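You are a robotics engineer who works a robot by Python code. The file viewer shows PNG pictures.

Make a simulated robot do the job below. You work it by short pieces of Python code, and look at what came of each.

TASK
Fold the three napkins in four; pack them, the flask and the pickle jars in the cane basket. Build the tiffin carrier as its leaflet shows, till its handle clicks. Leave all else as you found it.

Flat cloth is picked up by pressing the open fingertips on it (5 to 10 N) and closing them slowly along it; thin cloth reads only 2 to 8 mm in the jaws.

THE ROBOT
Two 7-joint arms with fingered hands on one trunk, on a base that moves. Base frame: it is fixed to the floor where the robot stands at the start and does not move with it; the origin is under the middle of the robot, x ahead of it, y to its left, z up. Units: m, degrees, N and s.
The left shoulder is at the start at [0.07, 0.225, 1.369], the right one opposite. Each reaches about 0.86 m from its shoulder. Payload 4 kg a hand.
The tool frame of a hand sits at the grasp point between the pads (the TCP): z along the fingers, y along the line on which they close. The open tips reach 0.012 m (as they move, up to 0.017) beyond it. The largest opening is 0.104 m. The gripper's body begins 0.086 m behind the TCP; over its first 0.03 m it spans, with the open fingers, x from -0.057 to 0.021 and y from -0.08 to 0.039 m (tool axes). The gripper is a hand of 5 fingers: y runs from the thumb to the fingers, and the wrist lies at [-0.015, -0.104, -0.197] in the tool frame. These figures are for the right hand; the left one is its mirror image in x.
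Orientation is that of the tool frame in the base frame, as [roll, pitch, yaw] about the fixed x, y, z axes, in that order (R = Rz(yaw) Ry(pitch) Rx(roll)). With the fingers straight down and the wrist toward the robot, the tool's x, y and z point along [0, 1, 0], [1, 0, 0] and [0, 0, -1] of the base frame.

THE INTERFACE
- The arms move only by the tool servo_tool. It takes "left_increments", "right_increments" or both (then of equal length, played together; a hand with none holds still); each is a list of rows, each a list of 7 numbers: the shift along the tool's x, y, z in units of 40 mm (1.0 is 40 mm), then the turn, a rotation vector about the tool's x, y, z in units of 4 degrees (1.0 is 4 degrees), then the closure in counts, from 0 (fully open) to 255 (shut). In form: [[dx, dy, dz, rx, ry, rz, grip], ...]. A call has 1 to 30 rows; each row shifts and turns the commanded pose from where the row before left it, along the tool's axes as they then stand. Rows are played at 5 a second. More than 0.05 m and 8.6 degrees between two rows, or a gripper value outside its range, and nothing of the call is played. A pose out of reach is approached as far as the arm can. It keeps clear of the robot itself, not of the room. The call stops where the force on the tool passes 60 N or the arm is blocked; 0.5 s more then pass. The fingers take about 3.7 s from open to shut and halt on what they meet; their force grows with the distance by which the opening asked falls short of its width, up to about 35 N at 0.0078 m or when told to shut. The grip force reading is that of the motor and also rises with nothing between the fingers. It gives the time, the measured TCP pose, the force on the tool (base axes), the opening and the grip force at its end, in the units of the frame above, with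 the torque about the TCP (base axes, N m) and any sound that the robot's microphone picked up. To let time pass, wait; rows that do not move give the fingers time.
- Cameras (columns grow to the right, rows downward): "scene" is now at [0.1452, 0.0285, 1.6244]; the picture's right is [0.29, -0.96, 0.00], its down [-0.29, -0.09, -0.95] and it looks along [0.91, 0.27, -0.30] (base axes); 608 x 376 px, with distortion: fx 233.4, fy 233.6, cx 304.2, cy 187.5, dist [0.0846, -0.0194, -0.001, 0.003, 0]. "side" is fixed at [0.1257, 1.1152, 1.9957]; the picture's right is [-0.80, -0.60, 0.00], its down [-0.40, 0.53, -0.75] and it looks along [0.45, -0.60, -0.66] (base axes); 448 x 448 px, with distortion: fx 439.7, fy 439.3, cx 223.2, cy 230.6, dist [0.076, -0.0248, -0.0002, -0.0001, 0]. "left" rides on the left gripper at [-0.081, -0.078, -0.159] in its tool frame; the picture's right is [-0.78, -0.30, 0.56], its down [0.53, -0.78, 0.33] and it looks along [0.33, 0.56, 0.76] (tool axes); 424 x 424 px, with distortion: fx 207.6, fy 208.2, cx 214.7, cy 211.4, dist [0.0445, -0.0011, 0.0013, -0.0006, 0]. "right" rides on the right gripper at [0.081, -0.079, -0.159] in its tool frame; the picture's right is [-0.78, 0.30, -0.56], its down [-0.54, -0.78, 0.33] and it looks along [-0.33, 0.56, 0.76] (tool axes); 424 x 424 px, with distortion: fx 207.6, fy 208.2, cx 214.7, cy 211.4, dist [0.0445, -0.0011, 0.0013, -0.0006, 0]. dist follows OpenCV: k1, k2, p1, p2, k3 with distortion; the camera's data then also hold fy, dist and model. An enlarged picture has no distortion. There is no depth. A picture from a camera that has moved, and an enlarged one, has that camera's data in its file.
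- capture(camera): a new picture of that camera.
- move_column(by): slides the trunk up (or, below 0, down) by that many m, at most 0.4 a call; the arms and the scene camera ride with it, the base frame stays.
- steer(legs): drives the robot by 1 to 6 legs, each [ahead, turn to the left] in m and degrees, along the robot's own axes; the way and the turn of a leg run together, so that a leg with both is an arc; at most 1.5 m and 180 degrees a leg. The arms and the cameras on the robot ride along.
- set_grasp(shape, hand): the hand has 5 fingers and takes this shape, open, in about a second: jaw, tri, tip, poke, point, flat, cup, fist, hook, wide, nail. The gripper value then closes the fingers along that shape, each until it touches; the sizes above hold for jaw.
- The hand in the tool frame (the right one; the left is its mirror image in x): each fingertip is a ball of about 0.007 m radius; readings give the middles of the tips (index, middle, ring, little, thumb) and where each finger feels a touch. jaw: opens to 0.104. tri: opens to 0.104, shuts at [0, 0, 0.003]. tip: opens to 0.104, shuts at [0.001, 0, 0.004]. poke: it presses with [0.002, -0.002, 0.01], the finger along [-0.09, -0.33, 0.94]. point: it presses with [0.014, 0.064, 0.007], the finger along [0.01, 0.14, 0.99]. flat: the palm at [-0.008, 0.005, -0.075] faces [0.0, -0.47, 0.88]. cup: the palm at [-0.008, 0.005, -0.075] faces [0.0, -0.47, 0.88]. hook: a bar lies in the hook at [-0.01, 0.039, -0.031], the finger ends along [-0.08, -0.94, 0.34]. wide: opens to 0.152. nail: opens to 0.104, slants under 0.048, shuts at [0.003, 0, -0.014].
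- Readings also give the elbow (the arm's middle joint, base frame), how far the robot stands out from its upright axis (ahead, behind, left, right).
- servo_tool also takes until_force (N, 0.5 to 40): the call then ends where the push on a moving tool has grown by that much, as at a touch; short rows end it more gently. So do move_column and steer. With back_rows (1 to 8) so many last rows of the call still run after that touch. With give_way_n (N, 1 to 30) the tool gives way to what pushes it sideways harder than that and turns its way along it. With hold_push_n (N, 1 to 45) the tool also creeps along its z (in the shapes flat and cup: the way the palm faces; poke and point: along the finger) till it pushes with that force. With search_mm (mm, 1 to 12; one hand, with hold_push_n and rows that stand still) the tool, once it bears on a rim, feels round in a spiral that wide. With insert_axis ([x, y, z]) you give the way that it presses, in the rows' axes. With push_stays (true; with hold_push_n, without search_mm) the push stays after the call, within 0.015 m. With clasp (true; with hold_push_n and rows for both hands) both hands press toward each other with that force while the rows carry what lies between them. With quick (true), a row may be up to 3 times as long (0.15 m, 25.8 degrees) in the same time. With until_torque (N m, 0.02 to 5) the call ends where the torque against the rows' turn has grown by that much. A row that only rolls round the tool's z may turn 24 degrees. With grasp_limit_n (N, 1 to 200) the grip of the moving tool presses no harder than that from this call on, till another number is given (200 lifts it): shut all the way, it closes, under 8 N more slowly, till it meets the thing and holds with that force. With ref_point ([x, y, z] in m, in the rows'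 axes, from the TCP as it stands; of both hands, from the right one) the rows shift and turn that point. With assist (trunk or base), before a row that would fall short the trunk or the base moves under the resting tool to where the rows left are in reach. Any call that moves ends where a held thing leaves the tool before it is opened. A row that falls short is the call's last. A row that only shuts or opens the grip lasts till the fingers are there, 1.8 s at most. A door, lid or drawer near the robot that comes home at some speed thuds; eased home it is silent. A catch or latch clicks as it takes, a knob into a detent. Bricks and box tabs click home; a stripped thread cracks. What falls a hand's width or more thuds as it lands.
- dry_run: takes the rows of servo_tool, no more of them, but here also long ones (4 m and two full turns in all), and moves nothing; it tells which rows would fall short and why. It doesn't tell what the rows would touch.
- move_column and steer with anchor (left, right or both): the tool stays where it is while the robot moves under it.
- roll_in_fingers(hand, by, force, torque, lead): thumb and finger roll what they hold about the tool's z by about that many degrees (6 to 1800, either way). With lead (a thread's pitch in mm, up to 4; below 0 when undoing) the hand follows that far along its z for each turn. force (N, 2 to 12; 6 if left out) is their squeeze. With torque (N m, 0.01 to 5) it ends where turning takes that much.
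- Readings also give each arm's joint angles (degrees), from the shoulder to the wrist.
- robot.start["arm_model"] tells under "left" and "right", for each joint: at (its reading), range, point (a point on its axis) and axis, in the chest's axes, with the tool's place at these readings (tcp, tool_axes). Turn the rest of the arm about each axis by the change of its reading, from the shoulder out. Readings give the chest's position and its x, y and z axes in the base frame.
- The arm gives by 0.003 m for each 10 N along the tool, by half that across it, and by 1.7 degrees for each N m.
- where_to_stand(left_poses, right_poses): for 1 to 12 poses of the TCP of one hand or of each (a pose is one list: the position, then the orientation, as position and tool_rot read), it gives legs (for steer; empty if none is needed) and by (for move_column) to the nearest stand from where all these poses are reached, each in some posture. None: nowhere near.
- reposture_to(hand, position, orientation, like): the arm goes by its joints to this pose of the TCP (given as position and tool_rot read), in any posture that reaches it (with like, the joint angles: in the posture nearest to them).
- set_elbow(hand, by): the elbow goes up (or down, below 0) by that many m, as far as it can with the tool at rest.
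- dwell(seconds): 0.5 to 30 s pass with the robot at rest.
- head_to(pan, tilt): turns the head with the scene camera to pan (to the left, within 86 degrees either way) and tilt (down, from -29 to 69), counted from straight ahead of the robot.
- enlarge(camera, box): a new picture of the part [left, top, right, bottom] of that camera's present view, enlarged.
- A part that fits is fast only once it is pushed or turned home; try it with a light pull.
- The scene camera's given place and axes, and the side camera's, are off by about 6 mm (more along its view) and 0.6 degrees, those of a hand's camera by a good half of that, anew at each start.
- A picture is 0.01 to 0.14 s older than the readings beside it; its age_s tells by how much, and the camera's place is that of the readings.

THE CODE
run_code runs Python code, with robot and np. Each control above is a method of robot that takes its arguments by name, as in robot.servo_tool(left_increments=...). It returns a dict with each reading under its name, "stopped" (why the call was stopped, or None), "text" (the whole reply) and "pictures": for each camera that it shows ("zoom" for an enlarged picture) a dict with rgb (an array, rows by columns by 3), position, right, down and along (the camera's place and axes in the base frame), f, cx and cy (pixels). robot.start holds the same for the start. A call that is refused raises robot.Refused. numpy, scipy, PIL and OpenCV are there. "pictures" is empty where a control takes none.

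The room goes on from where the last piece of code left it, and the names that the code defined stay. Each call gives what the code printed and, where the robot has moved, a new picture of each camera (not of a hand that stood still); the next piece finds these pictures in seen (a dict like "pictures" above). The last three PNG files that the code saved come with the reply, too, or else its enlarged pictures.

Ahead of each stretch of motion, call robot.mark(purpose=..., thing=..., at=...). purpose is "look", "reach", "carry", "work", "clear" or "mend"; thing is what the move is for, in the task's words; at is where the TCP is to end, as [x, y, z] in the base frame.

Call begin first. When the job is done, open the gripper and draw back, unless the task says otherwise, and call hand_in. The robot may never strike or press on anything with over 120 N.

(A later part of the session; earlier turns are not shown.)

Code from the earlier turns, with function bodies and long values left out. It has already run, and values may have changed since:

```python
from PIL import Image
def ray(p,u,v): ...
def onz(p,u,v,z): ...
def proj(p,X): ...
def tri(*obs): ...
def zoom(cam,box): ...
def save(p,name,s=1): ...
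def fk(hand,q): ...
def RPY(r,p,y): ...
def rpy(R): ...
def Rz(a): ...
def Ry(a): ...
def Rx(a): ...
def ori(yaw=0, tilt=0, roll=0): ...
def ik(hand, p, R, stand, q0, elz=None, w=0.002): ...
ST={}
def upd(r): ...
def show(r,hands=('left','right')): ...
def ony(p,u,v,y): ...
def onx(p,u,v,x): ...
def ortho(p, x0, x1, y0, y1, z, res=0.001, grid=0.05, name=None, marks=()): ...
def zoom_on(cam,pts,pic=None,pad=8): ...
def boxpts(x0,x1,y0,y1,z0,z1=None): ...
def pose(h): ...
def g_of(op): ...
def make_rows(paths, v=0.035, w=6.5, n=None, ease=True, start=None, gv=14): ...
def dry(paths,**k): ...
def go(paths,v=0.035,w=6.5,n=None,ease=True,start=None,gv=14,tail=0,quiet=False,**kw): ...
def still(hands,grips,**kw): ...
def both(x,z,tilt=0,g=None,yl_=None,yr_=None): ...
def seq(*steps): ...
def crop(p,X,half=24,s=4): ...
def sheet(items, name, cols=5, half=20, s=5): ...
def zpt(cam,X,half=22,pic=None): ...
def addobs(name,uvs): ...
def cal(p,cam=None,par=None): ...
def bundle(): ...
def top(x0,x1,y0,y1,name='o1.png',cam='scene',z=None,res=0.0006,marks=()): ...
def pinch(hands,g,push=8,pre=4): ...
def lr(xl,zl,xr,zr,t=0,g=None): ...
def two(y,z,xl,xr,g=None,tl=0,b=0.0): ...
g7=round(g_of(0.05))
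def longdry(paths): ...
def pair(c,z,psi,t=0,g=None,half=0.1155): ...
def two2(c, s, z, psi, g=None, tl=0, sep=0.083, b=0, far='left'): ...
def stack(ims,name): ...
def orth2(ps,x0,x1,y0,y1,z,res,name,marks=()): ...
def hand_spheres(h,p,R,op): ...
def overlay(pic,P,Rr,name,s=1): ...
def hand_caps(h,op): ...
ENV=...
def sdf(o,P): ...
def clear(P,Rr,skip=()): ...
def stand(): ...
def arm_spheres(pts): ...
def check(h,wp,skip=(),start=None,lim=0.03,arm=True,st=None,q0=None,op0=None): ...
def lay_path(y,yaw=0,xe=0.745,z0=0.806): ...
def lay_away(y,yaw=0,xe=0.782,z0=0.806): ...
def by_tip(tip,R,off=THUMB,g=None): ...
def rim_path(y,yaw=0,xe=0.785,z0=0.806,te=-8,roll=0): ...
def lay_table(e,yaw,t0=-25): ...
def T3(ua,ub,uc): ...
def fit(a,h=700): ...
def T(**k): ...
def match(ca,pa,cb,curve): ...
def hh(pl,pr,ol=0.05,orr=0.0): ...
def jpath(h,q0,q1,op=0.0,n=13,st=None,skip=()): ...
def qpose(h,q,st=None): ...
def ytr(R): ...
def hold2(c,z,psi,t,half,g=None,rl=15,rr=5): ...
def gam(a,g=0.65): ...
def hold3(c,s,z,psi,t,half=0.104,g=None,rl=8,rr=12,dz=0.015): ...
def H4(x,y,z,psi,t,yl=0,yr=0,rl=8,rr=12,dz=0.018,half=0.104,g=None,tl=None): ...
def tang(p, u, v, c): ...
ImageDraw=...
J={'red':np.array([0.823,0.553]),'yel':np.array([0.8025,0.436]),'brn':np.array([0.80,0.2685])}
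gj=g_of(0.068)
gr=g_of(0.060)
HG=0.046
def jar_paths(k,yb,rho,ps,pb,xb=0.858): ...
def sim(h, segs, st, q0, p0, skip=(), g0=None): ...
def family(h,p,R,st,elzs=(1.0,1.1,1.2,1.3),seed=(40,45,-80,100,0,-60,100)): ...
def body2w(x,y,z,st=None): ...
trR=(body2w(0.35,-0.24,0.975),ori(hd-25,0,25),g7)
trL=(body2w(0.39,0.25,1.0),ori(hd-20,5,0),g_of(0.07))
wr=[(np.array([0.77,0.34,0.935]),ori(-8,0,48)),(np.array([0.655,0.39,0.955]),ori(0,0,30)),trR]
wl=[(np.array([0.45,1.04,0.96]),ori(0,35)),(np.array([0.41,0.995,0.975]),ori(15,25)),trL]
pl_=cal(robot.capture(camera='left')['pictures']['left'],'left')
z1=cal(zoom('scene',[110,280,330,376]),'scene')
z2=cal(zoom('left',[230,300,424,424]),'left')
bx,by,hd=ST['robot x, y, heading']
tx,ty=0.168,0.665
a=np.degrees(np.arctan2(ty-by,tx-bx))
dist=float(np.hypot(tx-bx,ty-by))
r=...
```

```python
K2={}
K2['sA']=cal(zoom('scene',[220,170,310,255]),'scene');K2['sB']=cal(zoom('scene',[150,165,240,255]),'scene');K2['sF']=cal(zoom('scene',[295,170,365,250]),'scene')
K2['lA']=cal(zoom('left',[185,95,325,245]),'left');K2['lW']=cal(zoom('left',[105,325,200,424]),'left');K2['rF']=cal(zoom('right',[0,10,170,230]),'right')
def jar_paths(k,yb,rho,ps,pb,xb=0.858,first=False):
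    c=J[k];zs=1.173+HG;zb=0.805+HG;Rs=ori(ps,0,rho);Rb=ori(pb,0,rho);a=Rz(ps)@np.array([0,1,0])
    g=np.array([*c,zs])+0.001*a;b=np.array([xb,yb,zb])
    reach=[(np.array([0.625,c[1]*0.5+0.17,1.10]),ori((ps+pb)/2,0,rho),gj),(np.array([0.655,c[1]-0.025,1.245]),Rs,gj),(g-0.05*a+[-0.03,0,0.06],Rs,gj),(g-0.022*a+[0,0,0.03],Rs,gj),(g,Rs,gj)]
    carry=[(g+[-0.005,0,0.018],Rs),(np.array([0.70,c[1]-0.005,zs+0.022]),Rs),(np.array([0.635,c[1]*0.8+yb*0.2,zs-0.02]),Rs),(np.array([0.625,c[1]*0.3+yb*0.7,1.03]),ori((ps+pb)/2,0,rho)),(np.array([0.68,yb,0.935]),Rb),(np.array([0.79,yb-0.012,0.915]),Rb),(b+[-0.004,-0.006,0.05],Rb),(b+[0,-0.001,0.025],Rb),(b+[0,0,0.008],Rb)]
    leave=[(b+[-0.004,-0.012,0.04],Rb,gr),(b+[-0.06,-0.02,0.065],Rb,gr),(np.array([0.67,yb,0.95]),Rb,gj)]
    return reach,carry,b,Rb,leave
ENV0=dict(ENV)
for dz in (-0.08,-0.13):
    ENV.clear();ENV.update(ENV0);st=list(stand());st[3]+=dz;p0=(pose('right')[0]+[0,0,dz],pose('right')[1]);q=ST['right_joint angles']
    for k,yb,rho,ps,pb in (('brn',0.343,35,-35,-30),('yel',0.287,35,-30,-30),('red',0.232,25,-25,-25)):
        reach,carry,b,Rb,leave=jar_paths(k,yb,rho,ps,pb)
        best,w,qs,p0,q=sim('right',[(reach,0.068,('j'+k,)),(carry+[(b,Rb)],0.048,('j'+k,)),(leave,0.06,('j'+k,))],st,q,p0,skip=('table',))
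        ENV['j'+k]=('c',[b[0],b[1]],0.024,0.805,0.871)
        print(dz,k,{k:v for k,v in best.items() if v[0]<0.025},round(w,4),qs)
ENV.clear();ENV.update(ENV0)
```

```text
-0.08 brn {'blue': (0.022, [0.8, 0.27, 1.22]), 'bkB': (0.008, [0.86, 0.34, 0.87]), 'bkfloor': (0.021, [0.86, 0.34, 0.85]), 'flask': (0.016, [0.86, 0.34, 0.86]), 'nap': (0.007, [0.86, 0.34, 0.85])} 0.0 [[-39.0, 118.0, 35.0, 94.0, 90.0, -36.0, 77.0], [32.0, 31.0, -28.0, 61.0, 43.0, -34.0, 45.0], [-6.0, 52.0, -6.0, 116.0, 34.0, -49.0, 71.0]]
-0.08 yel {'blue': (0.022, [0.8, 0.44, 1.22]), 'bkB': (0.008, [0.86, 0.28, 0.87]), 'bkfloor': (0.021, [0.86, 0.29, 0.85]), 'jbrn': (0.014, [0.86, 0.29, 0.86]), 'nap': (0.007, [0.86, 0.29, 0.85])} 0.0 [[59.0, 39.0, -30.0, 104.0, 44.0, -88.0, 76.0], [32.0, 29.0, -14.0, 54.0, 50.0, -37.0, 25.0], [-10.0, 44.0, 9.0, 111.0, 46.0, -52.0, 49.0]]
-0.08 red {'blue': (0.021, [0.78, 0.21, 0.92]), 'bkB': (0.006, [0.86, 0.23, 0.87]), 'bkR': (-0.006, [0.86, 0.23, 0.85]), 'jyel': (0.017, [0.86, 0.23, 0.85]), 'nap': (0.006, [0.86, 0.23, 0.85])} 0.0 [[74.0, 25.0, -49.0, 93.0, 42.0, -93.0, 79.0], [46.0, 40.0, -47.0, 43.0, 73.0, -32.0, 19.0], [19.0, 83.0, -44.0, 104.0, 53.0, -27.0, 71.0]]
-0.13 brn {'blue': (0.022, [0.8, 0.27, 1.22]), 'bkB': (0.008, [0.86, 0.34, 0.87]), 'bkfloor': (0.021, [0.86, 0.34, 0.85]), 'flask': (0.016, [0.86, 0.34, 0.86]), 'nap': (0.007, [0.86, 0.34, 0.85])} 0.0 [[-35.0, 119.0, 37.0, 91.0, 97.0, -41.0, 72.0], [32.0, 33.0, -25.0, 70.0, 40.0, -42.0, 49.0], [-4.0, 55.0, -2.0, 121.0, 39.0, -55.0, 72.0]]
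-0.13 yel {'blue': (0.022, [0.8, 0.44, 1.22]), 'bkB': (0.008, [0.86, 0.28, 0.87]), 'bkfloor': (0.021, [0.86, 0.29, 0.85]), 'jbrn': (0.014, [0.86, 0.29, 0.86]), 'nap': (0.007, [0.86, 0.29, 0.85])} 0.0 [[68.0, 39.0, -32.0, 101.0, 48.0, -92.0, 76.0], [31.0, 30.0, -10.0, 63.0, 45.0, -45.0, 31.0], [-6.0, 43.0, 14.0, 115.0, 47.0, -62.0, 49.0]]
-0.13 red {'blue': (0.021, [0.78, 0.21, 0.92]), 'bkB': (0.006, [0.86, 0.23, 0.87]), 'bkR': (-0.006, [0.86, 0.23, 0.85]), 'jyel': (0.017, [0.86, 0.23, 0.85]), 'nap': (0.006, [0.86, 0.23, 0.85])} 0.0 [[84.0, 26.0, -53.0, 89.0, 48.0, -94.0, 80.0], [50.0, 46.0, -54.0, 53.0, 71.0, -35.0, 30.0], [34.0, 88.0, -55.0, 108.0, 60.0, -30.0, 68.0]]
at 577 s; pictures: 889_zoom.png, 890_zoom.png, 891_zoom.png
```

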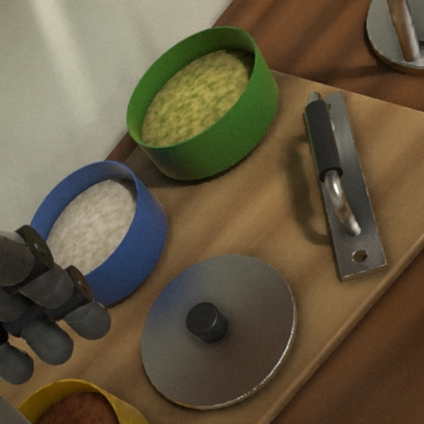

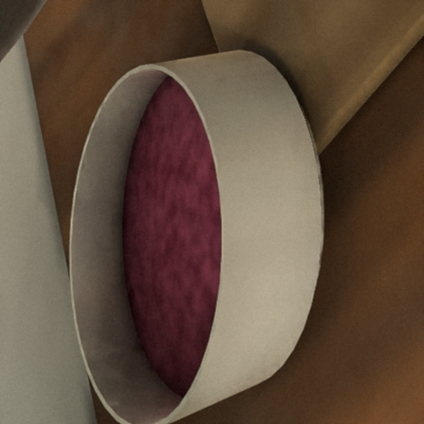

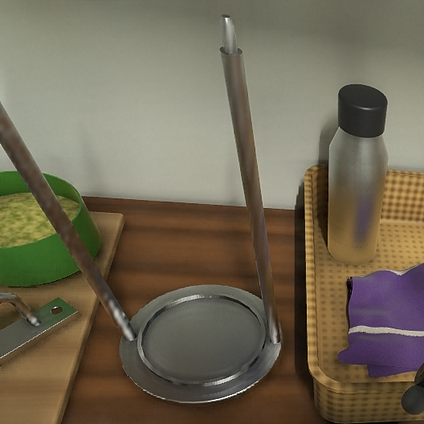

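```python
dz=-0.10;st=list(stand());st[3]+=dz;p0=(pose('right')[0]+[0,0,dz],pose('right')[1])
for via in ([0.625,0.45,1.0],[0.62,0.40,0.98]):
  for ps,rho in ((-35,35),(-45,30)):
    reach,carry,b,Rb,leave=jar_paths('brn',0.344,rho,ps,-30)
    reach=[(np.array(via),ori(-35,0,rho),gj),(np.array([0.635,via[1]-0.03,1.16]),ori(ps,0,rho),gj),(np.array([0.665,0.32,1.265]),ori(ps,0,rho),gj)]+reach[2:]
    best,w,qs,_,q=sim('right',[([a],0.068,('jbrn',)) for a in reach],st,ST['right_joint angles'],p0,skip=('table',))
    print(via,ps,rho,{k:v for k,v in best.items() if v[0]<0.025},round(w,4),qs)
ENV['jyel']=('c',[0.858,0.290],0.024,0.805,0.871)
for rho,pb,hg in ((12,-25,0.05),(5,-25,0.05),(12,-10,0.05),(12,-40,0.05),(0,-35,0.05)):
    c=clear(*hand_spheres('right',np.array([0.857,0.236,0.805+hg]),ori(pb,0,rho),0.06),('table','jred'))
    q,e,er,pts_=ik('right',[0.80,0.226,0.915],ori(pb,0,rho),st,[46,40,-47,43,73,-32,19]);q2,e2,_,pts2_=ik('right',[0.857,0.236,0.855],ori(pb,0,rho),st,q)
    c2=clear(*hand_spheres('right',np.array([0.80,0.226,0.915]),ori(pb,0,rho),0.05),('table','jred'))
    print(rho,pb,{k:round(v,3) for k,v in c.items() if v<0.02},'blue',round(c2['blue'],3),round(clear(*arm_spheres(pts_))['blue'],3),q2.round(0),round(e2,3))
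ENV.clear();ENV.update(ENV0)
```

```text
[0.625, 0.45, 1.0] -35 35 {'blue': (0.022, [0.8, 0.27, 1.22])} 0.0 [[-1.0, 33.0, -10.0, 139.0, 15.0, -81.0, 78.0], [30.0, 37.0, -2.0, 140.0, 39.0, -110.0, 79.0], [48.0, 45.0, 6.0, 121.0, 54.0, -114.0, 68.0], [56.0, 48.0, 2.0, 95.0, 51.0, -102.0, 50.0], [57.0, 43.0, -3.0, 91.0, 46.0, -96.0, 50.0], [53.0, 41.0, -4.0, 93.0, 44.0, -93.0, 52.0]]
[0.625, 0.45, 1.0] -45 30 {'blue': (0.024, [0.8, 0.27, 1.22])} 0.0 [[4.0, 32.0, -13.0, 138.0, 13.0, -88.0, 76.0], [44.0, 49.0, -23.0, 140.0, 41.0, -114.0, 100.0], [56.0, 56.0, -11.0, 123.0, 55.0, -113.0, 83.0], [61.0, 56.0, -13.0, 100.0, 51.0, -102.0, 66.0], [62.0, 51.0, -19.0, 95.0, 45.0, -97.0, 66.0], [59.0, 49.0, -20.0, 95.0, 43.0, -93.0, 68.0]]
[0.62, 0.4, 0.98] -35 35 {'blue': (0.022, [0.8, 0.27, 1.22])} 0.0 [[-10.0, 42.0, -2.0, 136.0, 22.0, -69.0, 78.0], [21.0, 55.0, 5.0, 137.0, 52.0, -95.0, 82.0], [47.0, 58.0, -1.0, 121.0, 63.0, -102.0, 75.0], [57.0, 57.0, -7.0, 95.0, 60.0, -95.0, 56.0], [58.0, 51.0, -12.0, 91.0, 54.0, -90.0, 56.0], [55.0, 49.0, -13.0, 93.0, 51.0, -87.0, 58.0]]
[0.62, 0.4, 0.98] -45 30 {'blue': (0.024, [0.8, 0.27, 1.22])} 0.0 [[-6.0, 41.0, -5.0, 136.0, 20.0, -77.0, 76.0], [32.0, 45.0, -3.0, 139.0, 39.0, -114.0, 85.0], [56.0, 55.0, -10.0, 123.0, 54.0, -114.0, 82.0], [61.0, 56.0, -12.0, 100.0, 50.0, -103.0, 65.0], [62.0, 50.0, -18.0, 95.0, 44.0, -97.0, 65.0], [59.0, 48.0, -19.0, 95.0, 42.0, -94.0, 67.0]]
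12 -25 {'bkB': 0.004, 'bkR': 0.005, 'jyel': 0.019, 'nap': 0.006} blue 0.013 0.013 [ 49.  41. -49.  53.  48. -43.  38.] 0.0
5 -25 {'bkB': 0.004, 'bkR': 0.008, 'jyel': 0.019, 'nap': 0.006} blue 0.003 0.003 [ 51.  39. -52.  53.  40. -47.  41.] 0.0
12 -10 {'bkB': 0.002, 'bkR': 0.011, 'nap': 0.006} blue 0.01 0.01 [ 52.  40. -50.  45.  70. -40.   6.] 0.0
12 -40 {'bkB': 0.009, 'bkR': 0.003, 'jyel': 0.009, 'nap': 0.008} blue 0.012 0.011 [ 47.  38. -47.  56.  31. -51.  62.] 0.0
0 -35 {'bkB': 0.006, 'bkR': 0.008, 'jyel': 0.011, 'nap': 0.007} blue -0.003 -0.004 [ 53.  35. -54.  52.  29. -56.  55.] 0.0
at 577 s; pictures: none, as the robot has not moved
```

```python
r=robot.move_column(by=-0.10);show(r)
rho,ps=35,-35
reach,carry,b,Rb,leave=jar_paths('brn',0.344,rho,ps,-30)
reach=[(np.array([0.615,0.40,0.98]),ori(-35,0,rho),gj),(np.array([0.635,0.37,1.16]),ori(ps,0,rho),gj),(np.array([0.665,0.31,1.265]),ori(ps,0,rho),gj)]+reach[2:]
check('right',reach,skip=('table',),lim=0.03)
r=dry({'right':reach},v=0.04)
if 'every row' in r['text']:
    robot.mark(purpose='reach',thing='brown pickle jar',at=reach[-1][0].tolist())
    r=go({'right':reach[:-1]},v=0.04)
    zr=cal(zoom('right',[130,160,330,360]),'right');c=J['brn'];t=np.linspace(0,2*np.pi,25)
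    def dots(z,P_,name,s=2,g=0.8):
        im=Image.fromarray(gam(z['rgb'],g).astype(np.uint8)).resize((z['rgb'].shape[1]*s,z['rgb'].shape[0]*s),Image.BICUBIC);d=ImageDraw.Draw(im)
        for u,v in s*(proj(z,P_)+0.5): d.ellipse([u-1.5,v-1.5,u+1.5,v+1.5],fill=(0,255,0))
        if name: im.save(name)
        return np.array(im)
    def ring(c,r,z,n=36):
        t=np.linspace(0,2*np.pi,n,endpoint=False);return np.c_[c[0]+r*np.cos(t),c[1]+r*np.sin(t),np.full(n,z)]
    _=dots(zr,np.r_[ring(c,0.0225,1.238),ring(c,0.023,1.173)],'a.png')
```

```text
t 579.0 stopped: None | base [0.1669, 0.6622, -0.7] chest z 1.271
  left [0.5626, 0.9058, 0.9012] [175.0, -0.1, 69.0] F [0.0, -0.3, 0.6] M [0.05, 0.11, -0.06] open 0.0689 gf 0.1 q [-17.9, 42.5, -3.1, 133.1, 32.3, -61.9, 11.0] el [0.187, 1.109, 1.033]
  right [0.5131, 0.4152, 0.8764] [-179.8, -25.1, 64.2] F [-0.3, -0.1, -0.2] M [-0.04, 0.04, 0.06] open 0.051 gf 0.0 q [-34.6, 41.2, -4.6, 137.1, 7.0, -54.2, 72.1] el [0.106, 0.222, 1.055]
  * stops so far 2
{'blue': (0.022, [0.801, 0.269, 1.219]), 'jbrn': (0.007, [0.798, 0.264, 1.228])} ik miss 0.0 q [ 54.  49. -13.  93.  51. -87.  58.]
19 rows: every row is in reach
right fingertips at the last pose, as now bent (base frame): [[0.831, 0.257, 1.219], [0.823, 0.245, 1.209], [0.815, 0.232, 1.202], [0.806, 0.215, 1.204], [0.775, 0.29, 1.216]]
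t 583.1 stopped: None | base [0.1668, 0.6622, -0.7] chest z 1.2711
  right [0.7883, 0.252, 1.2487] [-179.8, -34.9, 55.1] F [-0.5, -0.2, -0.5] M [-0.02, 0.06, -0.01] open 0.0678 gf 0.2 q [58.8, 52.5, -14.5, 91.2, 55.6, -88.6, 56.8] el [0.415, 0.175, 1.182]
  * right joints allow a turn about the tool's z of [110.0, -120.0]
  * stops so far 2
at 583 s; pictures: scene, right, left, side, a.png
```

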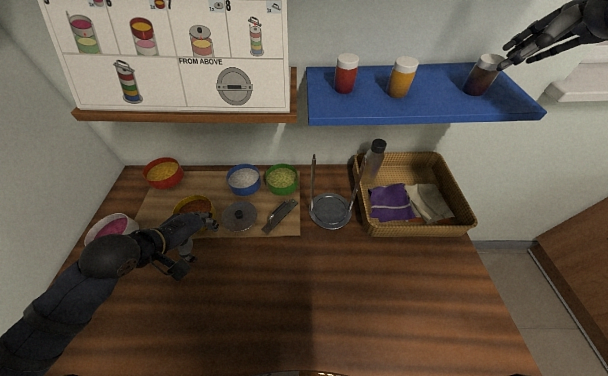

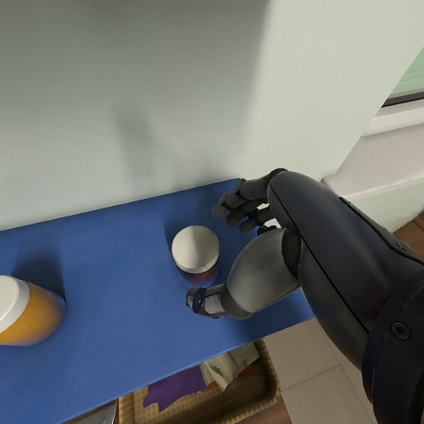

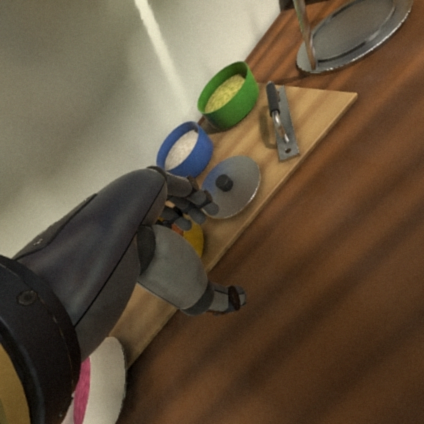

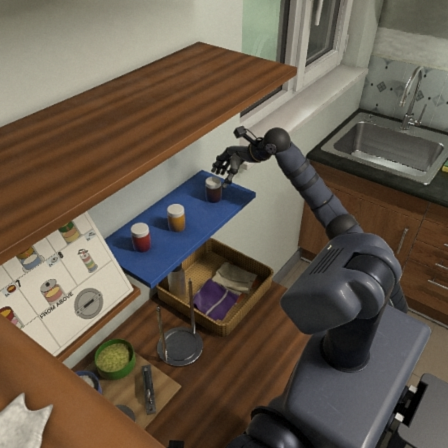

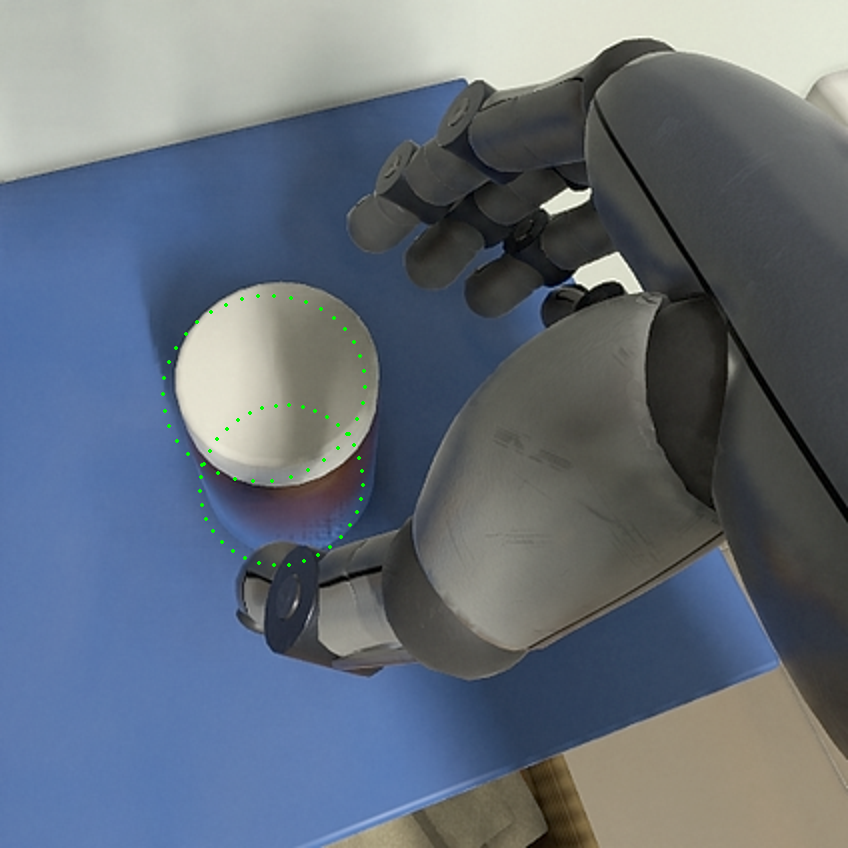

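```python
cN=onz(zr,277/2-0.5,375/2-0.5,1.238)[:2];print(cN,cN-J['brn']);dJ=cN-J['brn'];J['brn']=cN
reach,carry,b,Rb,leave=jar_paths('brn',0.344,rho,ps,-30)
go({'right':reach[-1:]},v=0.015,quiet=True)
r=still('right',[255,255],grasp_limit_n=15)
nt=sum(t is not None for t in (r.get('right_touch') or []))
check('right',carry,skip=('table','jbrn'),lim=0.03,op0=0.048);d=dry({'right':carry},v=0.035)
if nt>=3 and 'every row' in d['text']:
    robot.mark(purpose='carry',thing='brown pickle jar',at=b.tolist())
    r=go({'right':carry[:-2]},v=0.035,w=6)
    zr=cal(zoom('right',[110,140,330,360]),'right');_=dots(zr,ring(b,0.024,0.805),'a.png')
    zs=cal(zoom('scene',[345,130,475,235]),'scene');_=dots(zs,ring(b,0.024,0.805),'b.png')
```

```text
[0.801  0.2654] [ 0.001  -0.0031]
t 586.9 stopped: None | base [0.1668, 0.6622, -0.7] chest z 1.2711
  right [0.8018, 0.2655, 1.2191] [179.8, -35.2, 54.8] F [-2.2, 0.3, -0.4] M [0.11, -0.17, 0.08] open 0.0406 gf 15.2 q [54.9, 51.0, -15.1, 92.3, 52.8, -84.8, 58.7] el [0.415, 0.181, 1.165]
  * left_mean force [0.27, -0.39, 0.43]
  * right_mean force [-2.06, -0.2, -0.6]
  * right_touch [[0.0053, 0.0227, 0.0041], [-0.0105, 0.0231, 0.0049], None, None, [0.0003, -0.025, 0.0028]]
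  * right joints allow a turn about the tool's z of [110.0, -120.0]
  * stops so far 2
{'bkB': (0.012, [0.858, 0.344, 0.859]), 'bkfloor': (0.029, [0.858, 0.344, 0.859]), 'flask': (0.015, [0.858, 0.344, 0.859]), 'nap': (0.014, [0.858, 0.344, 0.859])} ik miss 0.0 q [ 28.  21.  -6.  66.  34. -46.  34.]
23 rows: every row is in reach
right fingertips at the last pose, as now bent (base frame): [[0.885, 0.336, 0.859], [0.878, 0.324, 0.849], [0.865, 0.313, 0.842], [0.872, 0.286, 0.844], [0.833, 0.359, 0.856]]
t 591.5 stopped: None | base [0.1668, 0.6622, -0.7] chest z 1.2711
  right [0.8536, 0.337, 0.9005] [-180.0, -34.7, 60.2] F [-0.1, -0.5, -3.1] M [0.07, -0.02, 0.23] open 0.0396 gf 14.8 q [28.6, 25.7, -8.3, 73.2, 34.7, -51.5, 38.8] el [0.392, 0.294, 1.018]
  * right_touch [[0.0051, 0.0232, 0.0039], [-0.0096, 0.0226, 0.0039], None, None, [-0.0014, -0.0247, 0.0015]]
  * right joints allow a turn about the tool's z of [100.0, -70.0]
  * stops so far 2
at 592 s; pictures: scene, right, side, a.png, b.png
```

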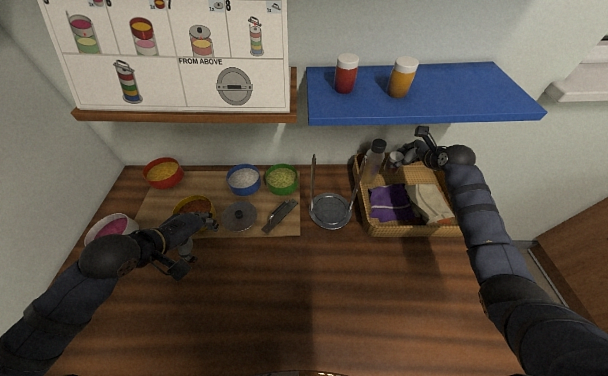

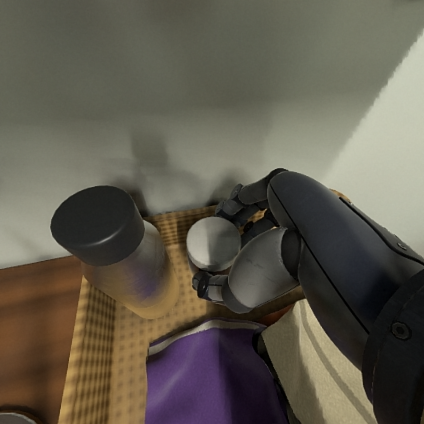

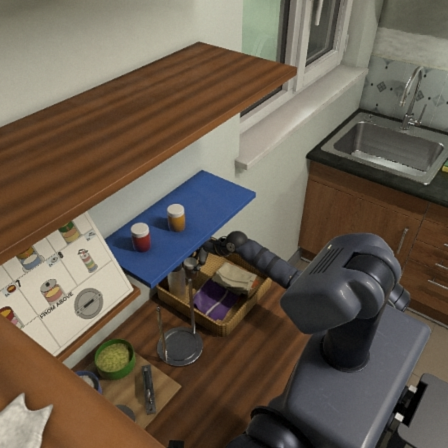

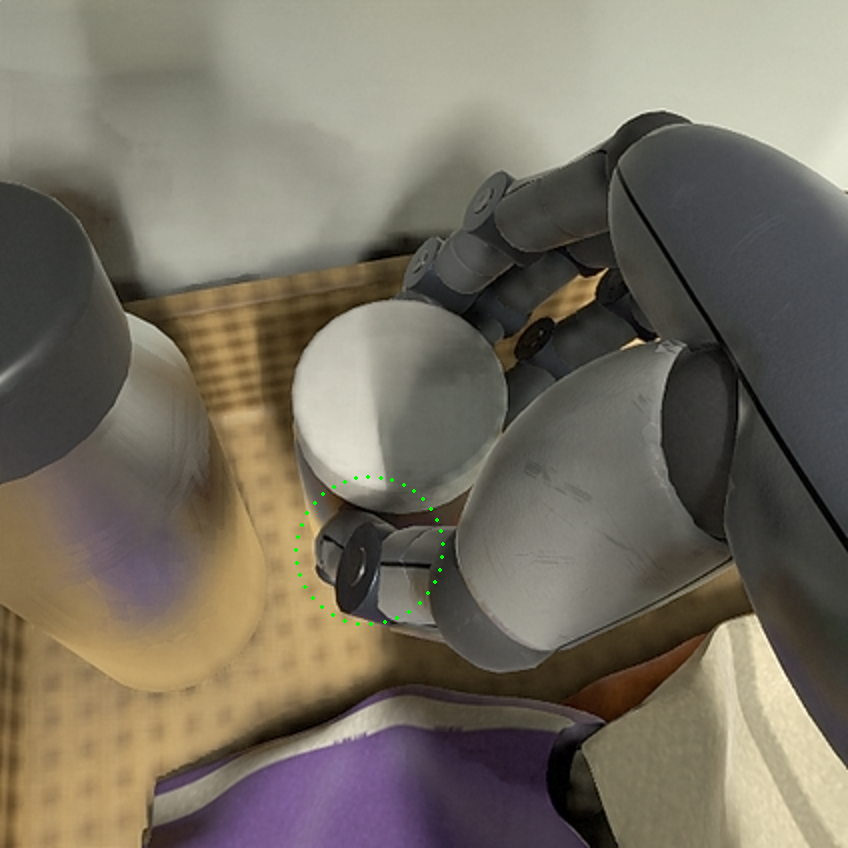

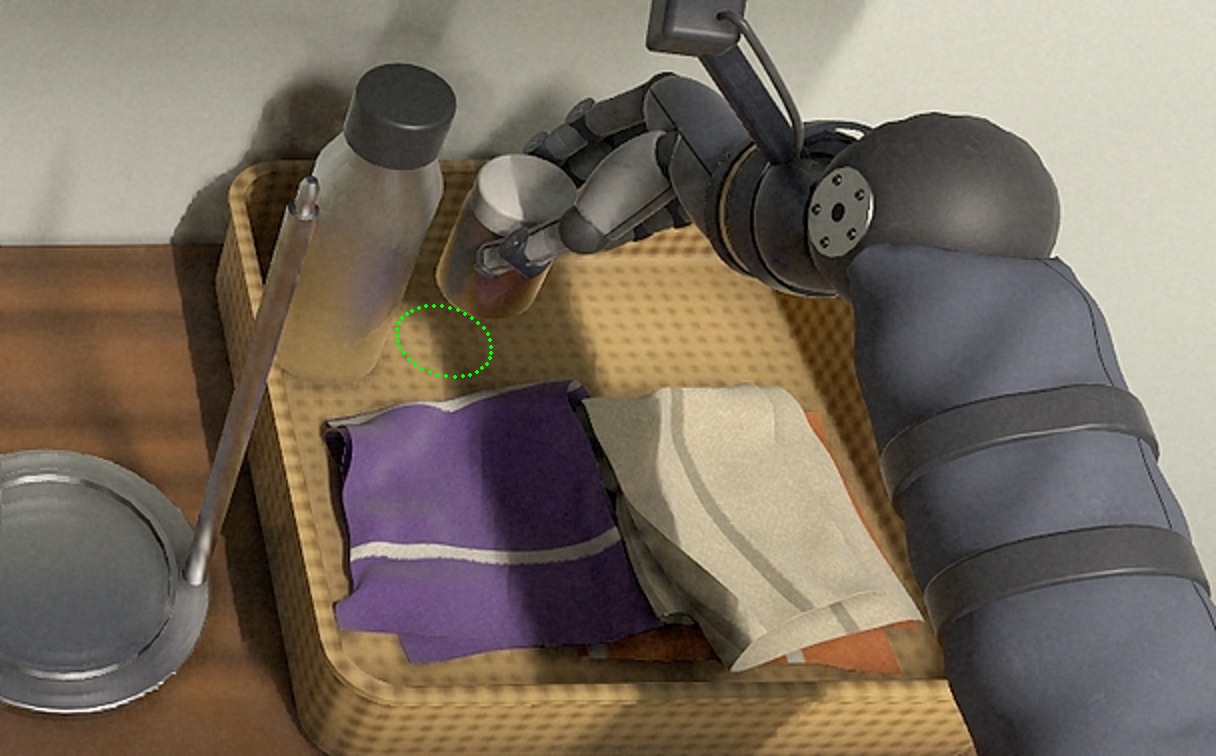

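```python
import inspect
print(b, ytr(Rb), gr, g_of(gr))
for w in carry[-3:]: print(np.round(w[0],4), np.round(ytr(w[1]),1), w[2])
for w in leave: print(np.round(w[0],4), np.round(ytr(w[1]),1), w[2])
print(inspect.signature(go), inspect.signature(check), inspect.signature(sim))
print(pose('right'))
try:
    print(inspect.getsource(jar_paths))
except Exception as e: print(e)
```

```text
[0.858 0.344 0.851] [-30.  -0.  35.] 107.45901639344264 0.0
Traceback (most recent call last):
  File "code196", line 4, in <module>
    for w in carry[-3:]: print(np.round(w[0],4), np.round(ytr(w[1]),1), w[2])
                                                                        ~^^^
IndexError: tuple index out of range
at 592 s; pictures: none, as the robot has not moved
```

```python
for w in carry[-3:]: print(np.round(w[0],4), np.round(ytr(w[1]),1), w[2:])
for w in leave: print(np.round(w[0],4), np.round(ytr(w[1]),1), w[2:])
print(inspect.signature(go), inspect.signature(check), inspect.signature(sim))
print(pose('right'))
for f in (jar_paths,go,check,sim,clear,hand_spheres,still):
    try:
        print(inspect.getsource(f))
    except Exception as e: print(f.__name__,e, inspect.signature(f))
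print(ENV)
```

```text
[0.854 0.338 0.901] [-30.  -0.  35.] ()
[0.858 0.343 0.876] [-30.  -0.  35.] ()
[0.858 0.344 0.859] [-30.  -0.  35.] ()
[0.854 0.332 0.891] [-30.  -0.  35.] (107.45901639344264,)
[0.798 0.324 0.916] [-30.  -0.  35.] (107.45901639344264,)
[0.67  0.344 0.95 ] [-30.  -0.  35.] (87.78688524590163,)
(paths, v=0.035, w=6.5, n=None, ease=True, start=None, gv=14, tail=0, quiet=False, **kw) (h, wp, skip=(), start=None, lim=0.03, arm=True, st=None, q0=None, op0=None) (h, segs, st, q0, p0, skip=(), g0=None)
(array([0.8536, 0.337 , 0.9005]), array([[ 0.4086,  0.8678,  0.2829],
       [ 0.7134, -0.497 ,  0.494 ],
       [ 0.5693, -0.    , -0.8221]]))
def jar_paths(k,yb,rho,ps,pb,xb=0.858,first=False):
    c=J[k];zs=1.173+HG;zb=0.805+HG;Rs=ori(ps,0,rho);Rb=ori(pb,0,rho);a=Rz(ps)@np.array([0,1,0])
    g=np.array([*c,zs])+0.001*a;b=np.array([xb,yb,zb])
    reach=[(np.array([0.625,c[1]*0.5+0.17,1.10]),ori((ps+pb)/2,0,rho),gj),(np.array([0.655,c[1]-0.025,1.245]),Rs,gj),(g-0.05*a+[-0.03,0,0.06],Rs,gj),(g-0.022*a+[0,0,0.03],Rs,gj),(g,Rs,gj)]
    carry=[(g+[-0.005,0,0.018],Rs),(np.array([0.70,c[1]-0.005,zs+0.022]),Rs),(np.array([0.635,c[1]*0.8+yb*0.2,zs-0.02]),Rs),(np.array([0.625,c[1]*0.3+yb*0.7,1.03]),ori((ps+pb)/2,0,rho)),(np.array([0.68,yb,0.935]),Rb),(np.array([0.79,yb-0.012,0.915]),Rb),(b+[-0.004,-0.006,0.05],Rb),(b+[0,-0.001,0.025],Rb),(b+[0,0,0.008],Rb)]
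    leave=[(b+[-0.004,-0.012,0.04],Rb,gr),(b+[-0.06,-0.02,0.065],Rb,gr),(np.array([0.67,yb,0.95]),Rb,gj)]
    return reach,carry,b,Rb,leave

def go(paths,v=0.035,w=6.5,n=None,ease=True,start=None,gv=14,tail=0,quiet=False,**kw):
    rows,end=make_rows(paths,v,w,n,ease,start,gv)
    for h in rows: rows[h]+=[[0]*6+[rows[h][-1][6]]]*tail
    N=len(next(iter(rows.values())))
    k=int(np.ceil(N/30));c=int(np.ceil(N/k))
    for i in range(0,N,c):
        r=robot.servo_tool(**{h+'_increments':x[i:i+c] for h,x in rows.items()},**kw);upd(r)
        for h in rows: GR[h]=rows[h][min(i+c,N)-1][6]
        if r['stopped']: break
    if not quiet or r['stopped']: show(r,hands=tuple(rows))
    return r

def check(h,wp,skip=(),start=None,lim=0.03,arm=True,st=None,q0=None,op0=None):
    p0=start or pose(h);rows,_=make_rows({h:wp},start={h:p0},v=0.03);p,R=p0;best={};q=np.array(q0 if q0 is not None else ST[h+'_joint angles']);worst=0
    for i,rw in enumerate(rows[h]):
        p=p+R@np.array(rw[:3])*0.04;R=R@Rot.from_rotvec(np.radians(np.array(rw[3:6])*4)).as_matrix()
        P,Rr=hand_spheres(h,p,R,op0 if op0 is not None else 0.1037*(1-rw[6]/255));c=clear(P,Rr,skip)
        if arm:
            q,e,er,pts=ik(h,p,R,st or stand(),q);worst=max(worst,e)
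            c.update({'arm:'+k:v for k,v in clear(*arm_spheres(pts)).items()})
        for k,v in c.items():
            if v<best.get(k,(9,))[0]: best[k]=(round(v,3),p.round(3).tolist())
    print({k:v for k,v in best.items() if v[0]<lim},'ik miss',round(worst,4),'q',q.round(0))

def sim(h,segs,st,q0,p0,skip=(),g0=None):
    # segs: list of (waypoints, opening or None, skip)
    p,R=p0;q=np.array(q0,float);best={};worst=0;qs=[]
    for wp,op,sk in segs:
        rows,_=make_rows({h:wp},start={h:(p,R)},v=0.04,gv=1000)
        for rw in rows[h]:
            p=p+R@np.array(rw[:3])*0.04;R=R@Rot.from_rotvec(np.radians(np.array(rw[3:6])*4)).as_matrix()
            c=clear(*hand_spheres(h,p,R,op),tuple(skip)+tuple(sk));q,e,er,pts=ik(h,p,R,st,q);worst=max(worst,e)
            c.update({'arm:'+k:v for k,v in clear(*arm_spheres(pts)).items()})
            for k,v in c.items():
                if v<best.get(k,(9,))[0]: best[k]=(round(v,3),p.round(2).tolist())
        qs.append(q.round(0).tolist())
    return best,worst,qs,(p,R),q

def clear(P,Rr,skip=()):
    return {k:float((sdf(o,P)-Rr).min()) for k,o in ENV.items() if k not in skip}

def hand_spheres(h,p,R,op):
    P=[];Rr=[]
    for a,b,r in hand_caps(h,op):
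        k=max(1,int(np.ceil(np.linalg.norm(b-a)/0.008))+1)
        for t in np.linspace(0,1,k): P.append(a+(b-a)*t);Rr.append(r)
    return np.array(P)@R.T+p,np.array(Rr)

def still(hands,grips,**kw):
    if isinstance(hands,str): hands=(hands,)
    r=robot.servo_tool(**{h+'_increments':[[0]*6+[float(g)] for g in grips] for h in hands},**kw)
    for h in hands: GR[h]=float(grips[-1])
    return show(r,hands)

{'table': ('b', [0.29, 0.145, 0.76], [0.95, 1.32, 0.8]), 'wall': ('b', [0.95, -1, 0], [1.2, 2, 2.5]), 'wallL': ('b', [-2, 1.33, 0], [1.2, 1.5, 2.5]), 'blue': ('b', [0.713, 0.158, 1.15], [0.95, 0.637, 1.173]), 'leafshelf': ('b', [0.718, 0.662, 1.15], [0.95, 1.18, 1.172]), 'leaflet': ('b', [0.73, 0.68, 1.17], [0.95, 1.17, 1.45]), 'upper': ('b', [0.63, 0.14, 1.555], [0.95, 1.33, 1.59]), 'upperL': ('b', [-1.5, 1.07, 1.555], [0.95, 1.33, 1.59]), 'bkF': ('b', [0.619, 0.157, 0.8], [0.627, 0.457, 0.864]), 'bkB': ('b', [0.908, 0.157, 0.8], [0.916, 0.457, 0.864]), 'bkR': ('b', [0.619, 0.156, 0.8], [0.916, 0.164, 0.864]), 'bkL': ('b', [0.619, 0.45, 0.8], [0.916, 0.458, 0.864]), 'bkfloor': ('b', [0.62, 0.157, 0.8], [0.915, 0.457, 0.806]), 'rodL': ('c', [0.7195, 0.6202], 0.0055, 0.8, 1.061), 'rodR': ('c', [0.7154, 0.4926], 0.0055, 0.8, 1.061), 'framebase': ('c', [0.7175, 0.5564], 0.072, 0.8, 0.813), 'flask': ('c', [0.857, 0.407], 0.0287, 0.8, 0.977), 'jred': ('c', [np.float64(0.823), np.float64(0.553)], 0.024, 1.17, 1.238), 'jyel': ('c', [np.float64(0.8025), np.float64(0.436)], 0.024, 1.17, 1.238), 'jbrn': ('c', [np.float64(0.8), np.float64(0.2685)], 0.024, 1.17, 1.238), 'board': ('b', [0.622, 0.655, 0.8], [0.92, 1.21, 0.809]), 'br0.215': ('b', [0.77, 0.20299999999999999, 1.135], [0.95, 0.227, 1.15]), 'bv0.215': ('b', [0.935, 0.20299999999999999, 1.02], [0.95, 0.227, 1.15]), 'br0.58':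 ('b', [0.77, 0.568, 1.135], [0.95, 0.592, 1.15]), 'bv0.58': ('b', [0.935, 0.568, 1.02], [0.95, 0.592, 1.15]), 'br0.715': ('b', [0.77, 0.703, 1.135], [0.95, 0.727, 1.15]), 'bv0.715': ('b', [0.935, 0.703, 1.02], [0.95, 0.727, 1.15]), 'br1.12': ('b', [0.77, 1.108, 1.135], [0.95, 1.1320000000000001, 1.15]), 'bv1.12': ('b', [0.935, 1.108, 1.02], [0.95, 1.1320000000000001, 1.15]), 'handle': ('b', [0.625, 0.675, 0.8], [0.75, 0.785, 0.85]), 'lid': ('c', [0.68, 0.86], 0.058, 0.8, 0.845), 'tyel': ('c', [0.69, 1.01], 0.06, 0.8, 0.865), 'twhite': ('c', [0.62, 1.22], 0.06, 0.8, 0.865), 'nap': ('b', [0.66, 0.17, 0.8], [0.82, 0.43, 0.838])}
at 592 s; pictures: none, as the robot has not moved
```

```python
robot.mark(purpose='carry',thing='pickle jar (brown) into the cane basket',at=b.tolist())
r=go({'right':carry[-2:]},v=0.02)
if not r['stopped']:
    r=go({'right':[(b+[0,0,-0.004],Rb)]},v=0.003,ease=False,until_force=6)
print(r['text'][:600])
```

```text
t 592.8 stopped: None | base [0.1669, 0.6622, -0.7] chest z 1.2711
  right [0.858, 0.344, 0.8588] [-180.0, -34.8, 60.1] F [-0.6, -0.6, -1.7] M [0.05, -0.03, 0.03] open 0.0396 gf 15.4 q [28.5, 23.2, -9.2, 66.4, 34.8, -45.0, 35.9] el [0.395, 0.307, 1.013]
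  * right_touch [[0.0053, 0.0224, 0.0044], [-0.0091, 0.0228, 0.0049], None, None, [-0.0008, -0.0238, 0.0028]]
  * right joints allow a turn about the tool's z of [90.0, -60.0]
  * stops so far 2
t 594.4 stopped: stopped in row 4 (right hand): the force on the tool changed by as much as was asked; the commanded pose now lies on the row's line, as far along as the tool got | base [0.1668, 0.6622, -0.7] chest z 1.2711
  right [0.8579, 0.3446, 0.8527] [179.9, -35.4, 60.2] F [-1.0, -0.9, 0.9] M [0.16, -0.02, 0.1] open 0.0398 gf 15.1 q [28.3, 22.9, -9.1, 65.1, 35.6, -43.5, 34.9] el [0.394, 0.309, 1.012]
  * right_touch [[0.0058, 0.0228, 0.004], [-0.0094, 0.0236, 0.0035], None, None, [-0.0001, -0.0232, 0.0017]]
  * right joints allow a turn about the tool's z of [90.0, -20.0]
  * stops so far 2
  * stopped in row 4 (right hand) the force on the tool changed by as much as was asked; the commanded pose now lies on the row's line, as far along as the tool got
clock: 594.4
left_position: [0.5623, 0.9059, 0.9004]
left_tool_rot: [175.0, 0.0, 69.0]
left_force: [-0.2, 0.6, 0.8]
left_moment: [-0.16, 0.12, -0.05]
left_opening: 0.0689
left_finger_force: 0.1
left_shape: jaw
left_fingertips: [[-0.0055, 0.0421, 0.0044], [0.0112, 0.0417, 0.0031], [0.0282, 0.0421, 0.0007], [0.0428, 0.0437, -0.013], [-0.0003, -0.0434, 0.0023]]
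left_joint angles: [-18.0, 42.4, -3.2, 133.0, 32.2, -61.8, 11.0]
left_elbow: [0.186, 1.109, 1.032]
right_position: [0.8579, 0.3446, 0.8527]
right_tool_rot: [179.9, -35.4, 60.2]
right_force: [-1.0, -0.9, 0.9]
right_moment: [0.16, -0.02, 0.1
at 594 s; pictures: scene, right, side
```

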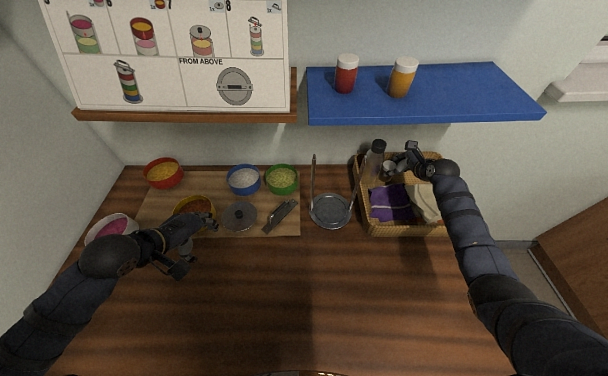

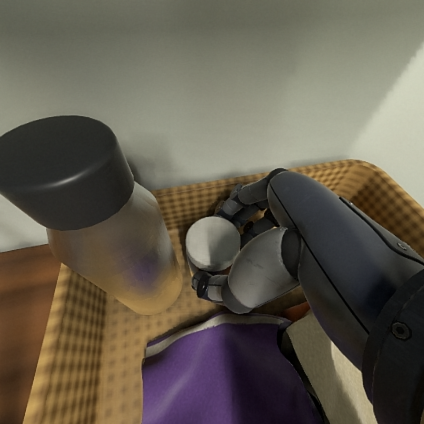

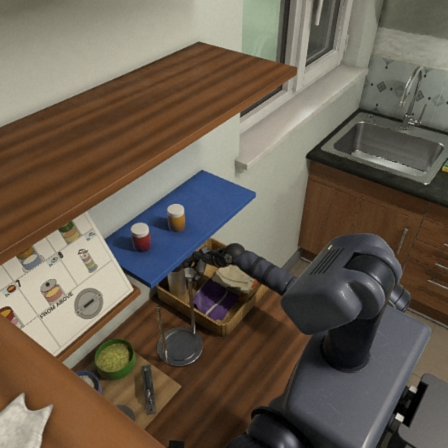

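```python
leave_b=leave
ENV['jbrn']=('c',[0.858,0.344],0.024,0.805,0.871)
reach,carry,b,Rb,leave=jar_paths('yel',0.290,35,-30,-30)
best,worst,qs,_,_=sim('right',[(leave_b[:2],0.060,('jbrn',)),(leave_b[2:]+reach,0.068,('jyel',)),(carry,0.044,('jyel',)),(leave,0.060,('jyel',))],stand(),ST['right_joint angles'],pose('right'))
print({k:v for k,v in best.items() if v[0]<0.03},worst);print(np.array(qs))
print(dry({'right':leave_b+reach},v=0.06)['text'][:300])
```

```text
{'blue': (0.022, [0.8, 0.44, 1.22]), 'bkB': (0.007, [0.86, 0.34, 0.87]), 'bkfloor': (0.029, [0.86, 0.29, 0.86]), 'flask': (0.019, [0.86, 0.34, 0.87]), 'nap': (0.015, [0.86, 0.29, 0.86]), 'jbrn': (0.013, [0.86, 0.29, 0.86])} 7.5123196819953855e-06
[[ 18.  30.  -4.  88.  36. -56.  42.]
 [ 58.  32. -20. 102.  39. -96.  69.]
 [ 30.  23.  -0.  60.  40. -46.  22.]
 [ -4.  30.  18. 113.  43. -66.  38.]]
31 rows: every row is in reach
right fingertips at the last pose, as now bent (base frame): [[0.829, 0.422, 1.231], [0.822, 0.41, 1.221], [0.809, 0.399, 1.214], [0.799, 0.383, 1.216], [0.777, 0.445, 1.228]]
every row is in reach
right fingertips at the last pose, as now bent (base frame): [[0.829, 0.422, 1.231], [0.822, 0.41, 1.221], [0.809, 0.399, 1.214], [0.799, 0.383, 1.216], [0.777, 0.445, 1.228]]
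at 594 s; pictures: scene, side
```

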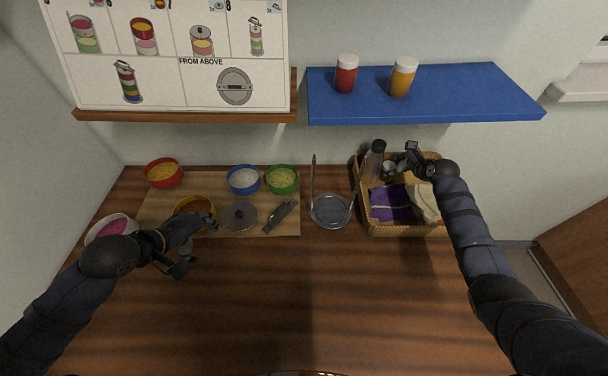

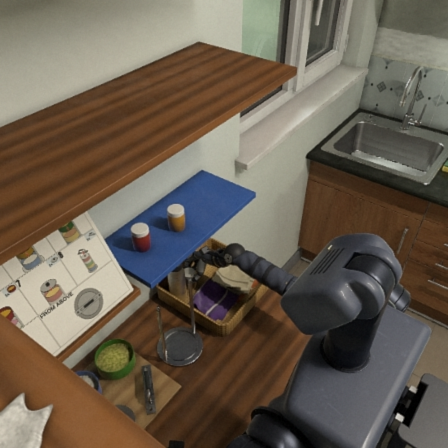

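```python
robot.mark(purpose='clear',thing='pickle jar (brown)',at=leave_b[1][0].tolist())
r=go({'right':[(pose('right')[0],pose('right')[1],gr)]},gv=40,grasp_limit_n=200,quiet=True)
print(ST['right_opening'])
r=go({'right':leave_b[:2]},v=0.025,quiet=True)
if not r['stopped']:
    robot.mark(purpose='reach',thing='pickle jar (yellow)',at=reach[-1][0].tolist())
    r=go({'right':leave_b[2:]+reach[:-1]},v=0.04)
z=zoom('right',[130,160,330,360])
dots(z,ring(J['yel'],0.024,1.238),'a.png')
```

```text
0.0599
t 602.8 stopped: None | base [0.1668, 0.6622, -0.7] chest z 1.2718
  right [0.7925, 0.4172, 1.2489] [-180.0, -35.2, 60.0] F [-0.1, 0.7, 0.3] M [-0.08, 0.24, -0.04] open 0.0692 gf 0.1 q [65.7, 42.2, -29.3, 102.4, 50.2, -92.1, 74.6] el [0.467, 0.219, 1.185]
  * right joints allow a turn about the tool's z of [130.0, -160.0]
  * stops so far 2
at 603 s; pictures: scene, right, side, a.png
```

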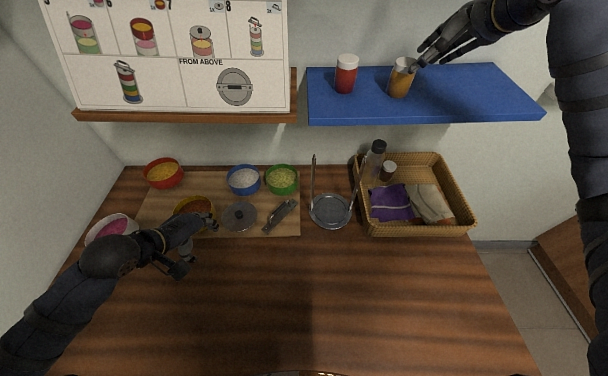

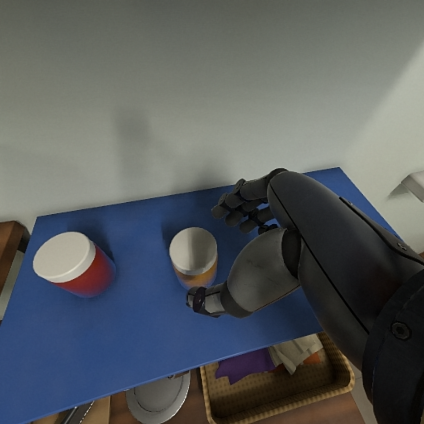

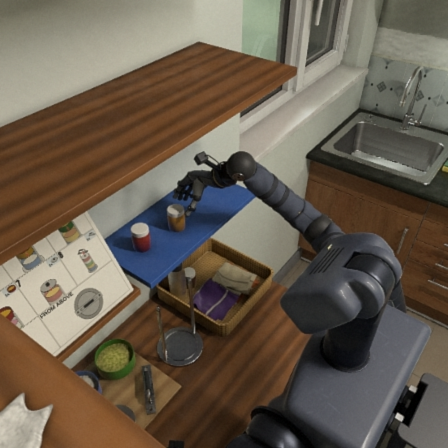

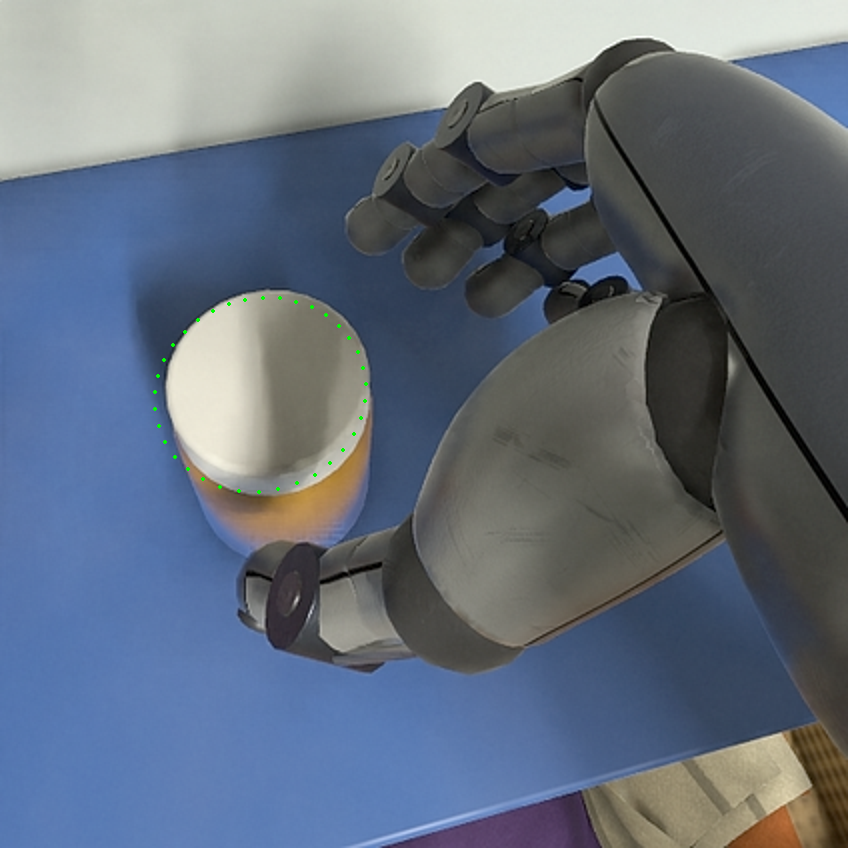

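```python
print(z['rgb'].shape)
s_=z['rgb'].shape[1]/848
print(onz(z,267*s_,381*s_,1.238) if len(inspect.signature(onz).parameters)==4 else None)
```

```text
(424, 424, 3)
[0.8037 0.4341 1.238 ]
at 603 s; pictures: none, as the robot has not moved
```

```python
J['yel']=np.array([0.8037,0.4341])
reach,carry,b,Rb,leave=jar_paths('yel',0.290,35,-30,-30)
r=go({'right':reach[-1:]},v=0.02,quiet=True)
r=still('right',[255,255],grasp_limit_n=15)
print(dry({'right':carry},v=0.05)['text'][:100])
```

```text
t 605.9 stopped: None | base [0.1668, 0.6622, -0.7] chest z 1.2718
  right [0.804, 0.4343, 1.2197] [-180.0, -35.2, 60.0] F [-0.9, 1.2, -2.1] M [0.0, -0.2, -0.07] open 0.04 gf 15.4 q [62.8, 40.3, -31.2, 102.4, 46.7, -89.1, 75.9] el [0.469, 0.228, 1.169]
  * left_mean force [-0.35, 0.08, 0.47]
  * right_mean force [-0.58, 0.49, -1.96]
  * right_touch [[0.0062, 0.0231, 0.0039], [-0.0106, 0.023, 0.0053], None, None, [0.0001, -0.0243, 0.0036]]
  * right joints allow a turn about the tool's z of [130.0, -160.0]
  * stops so far 2
19 rows: every row is in reach
right fingertips at the last pose, as now bent (base frame): [[0.883, 0.282, 0.859], [0.877, 0.269, 0.85], [0.863, 0.259, 0.842], [0.871, 0.232, 0.844], [0.832, 0.305, 0.857]]
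every row is in reach
right fingertips at the last pose, as now bent (base frame): [[0.883, 0.282, 0
at 606 s; pictures: scene, right, side
```

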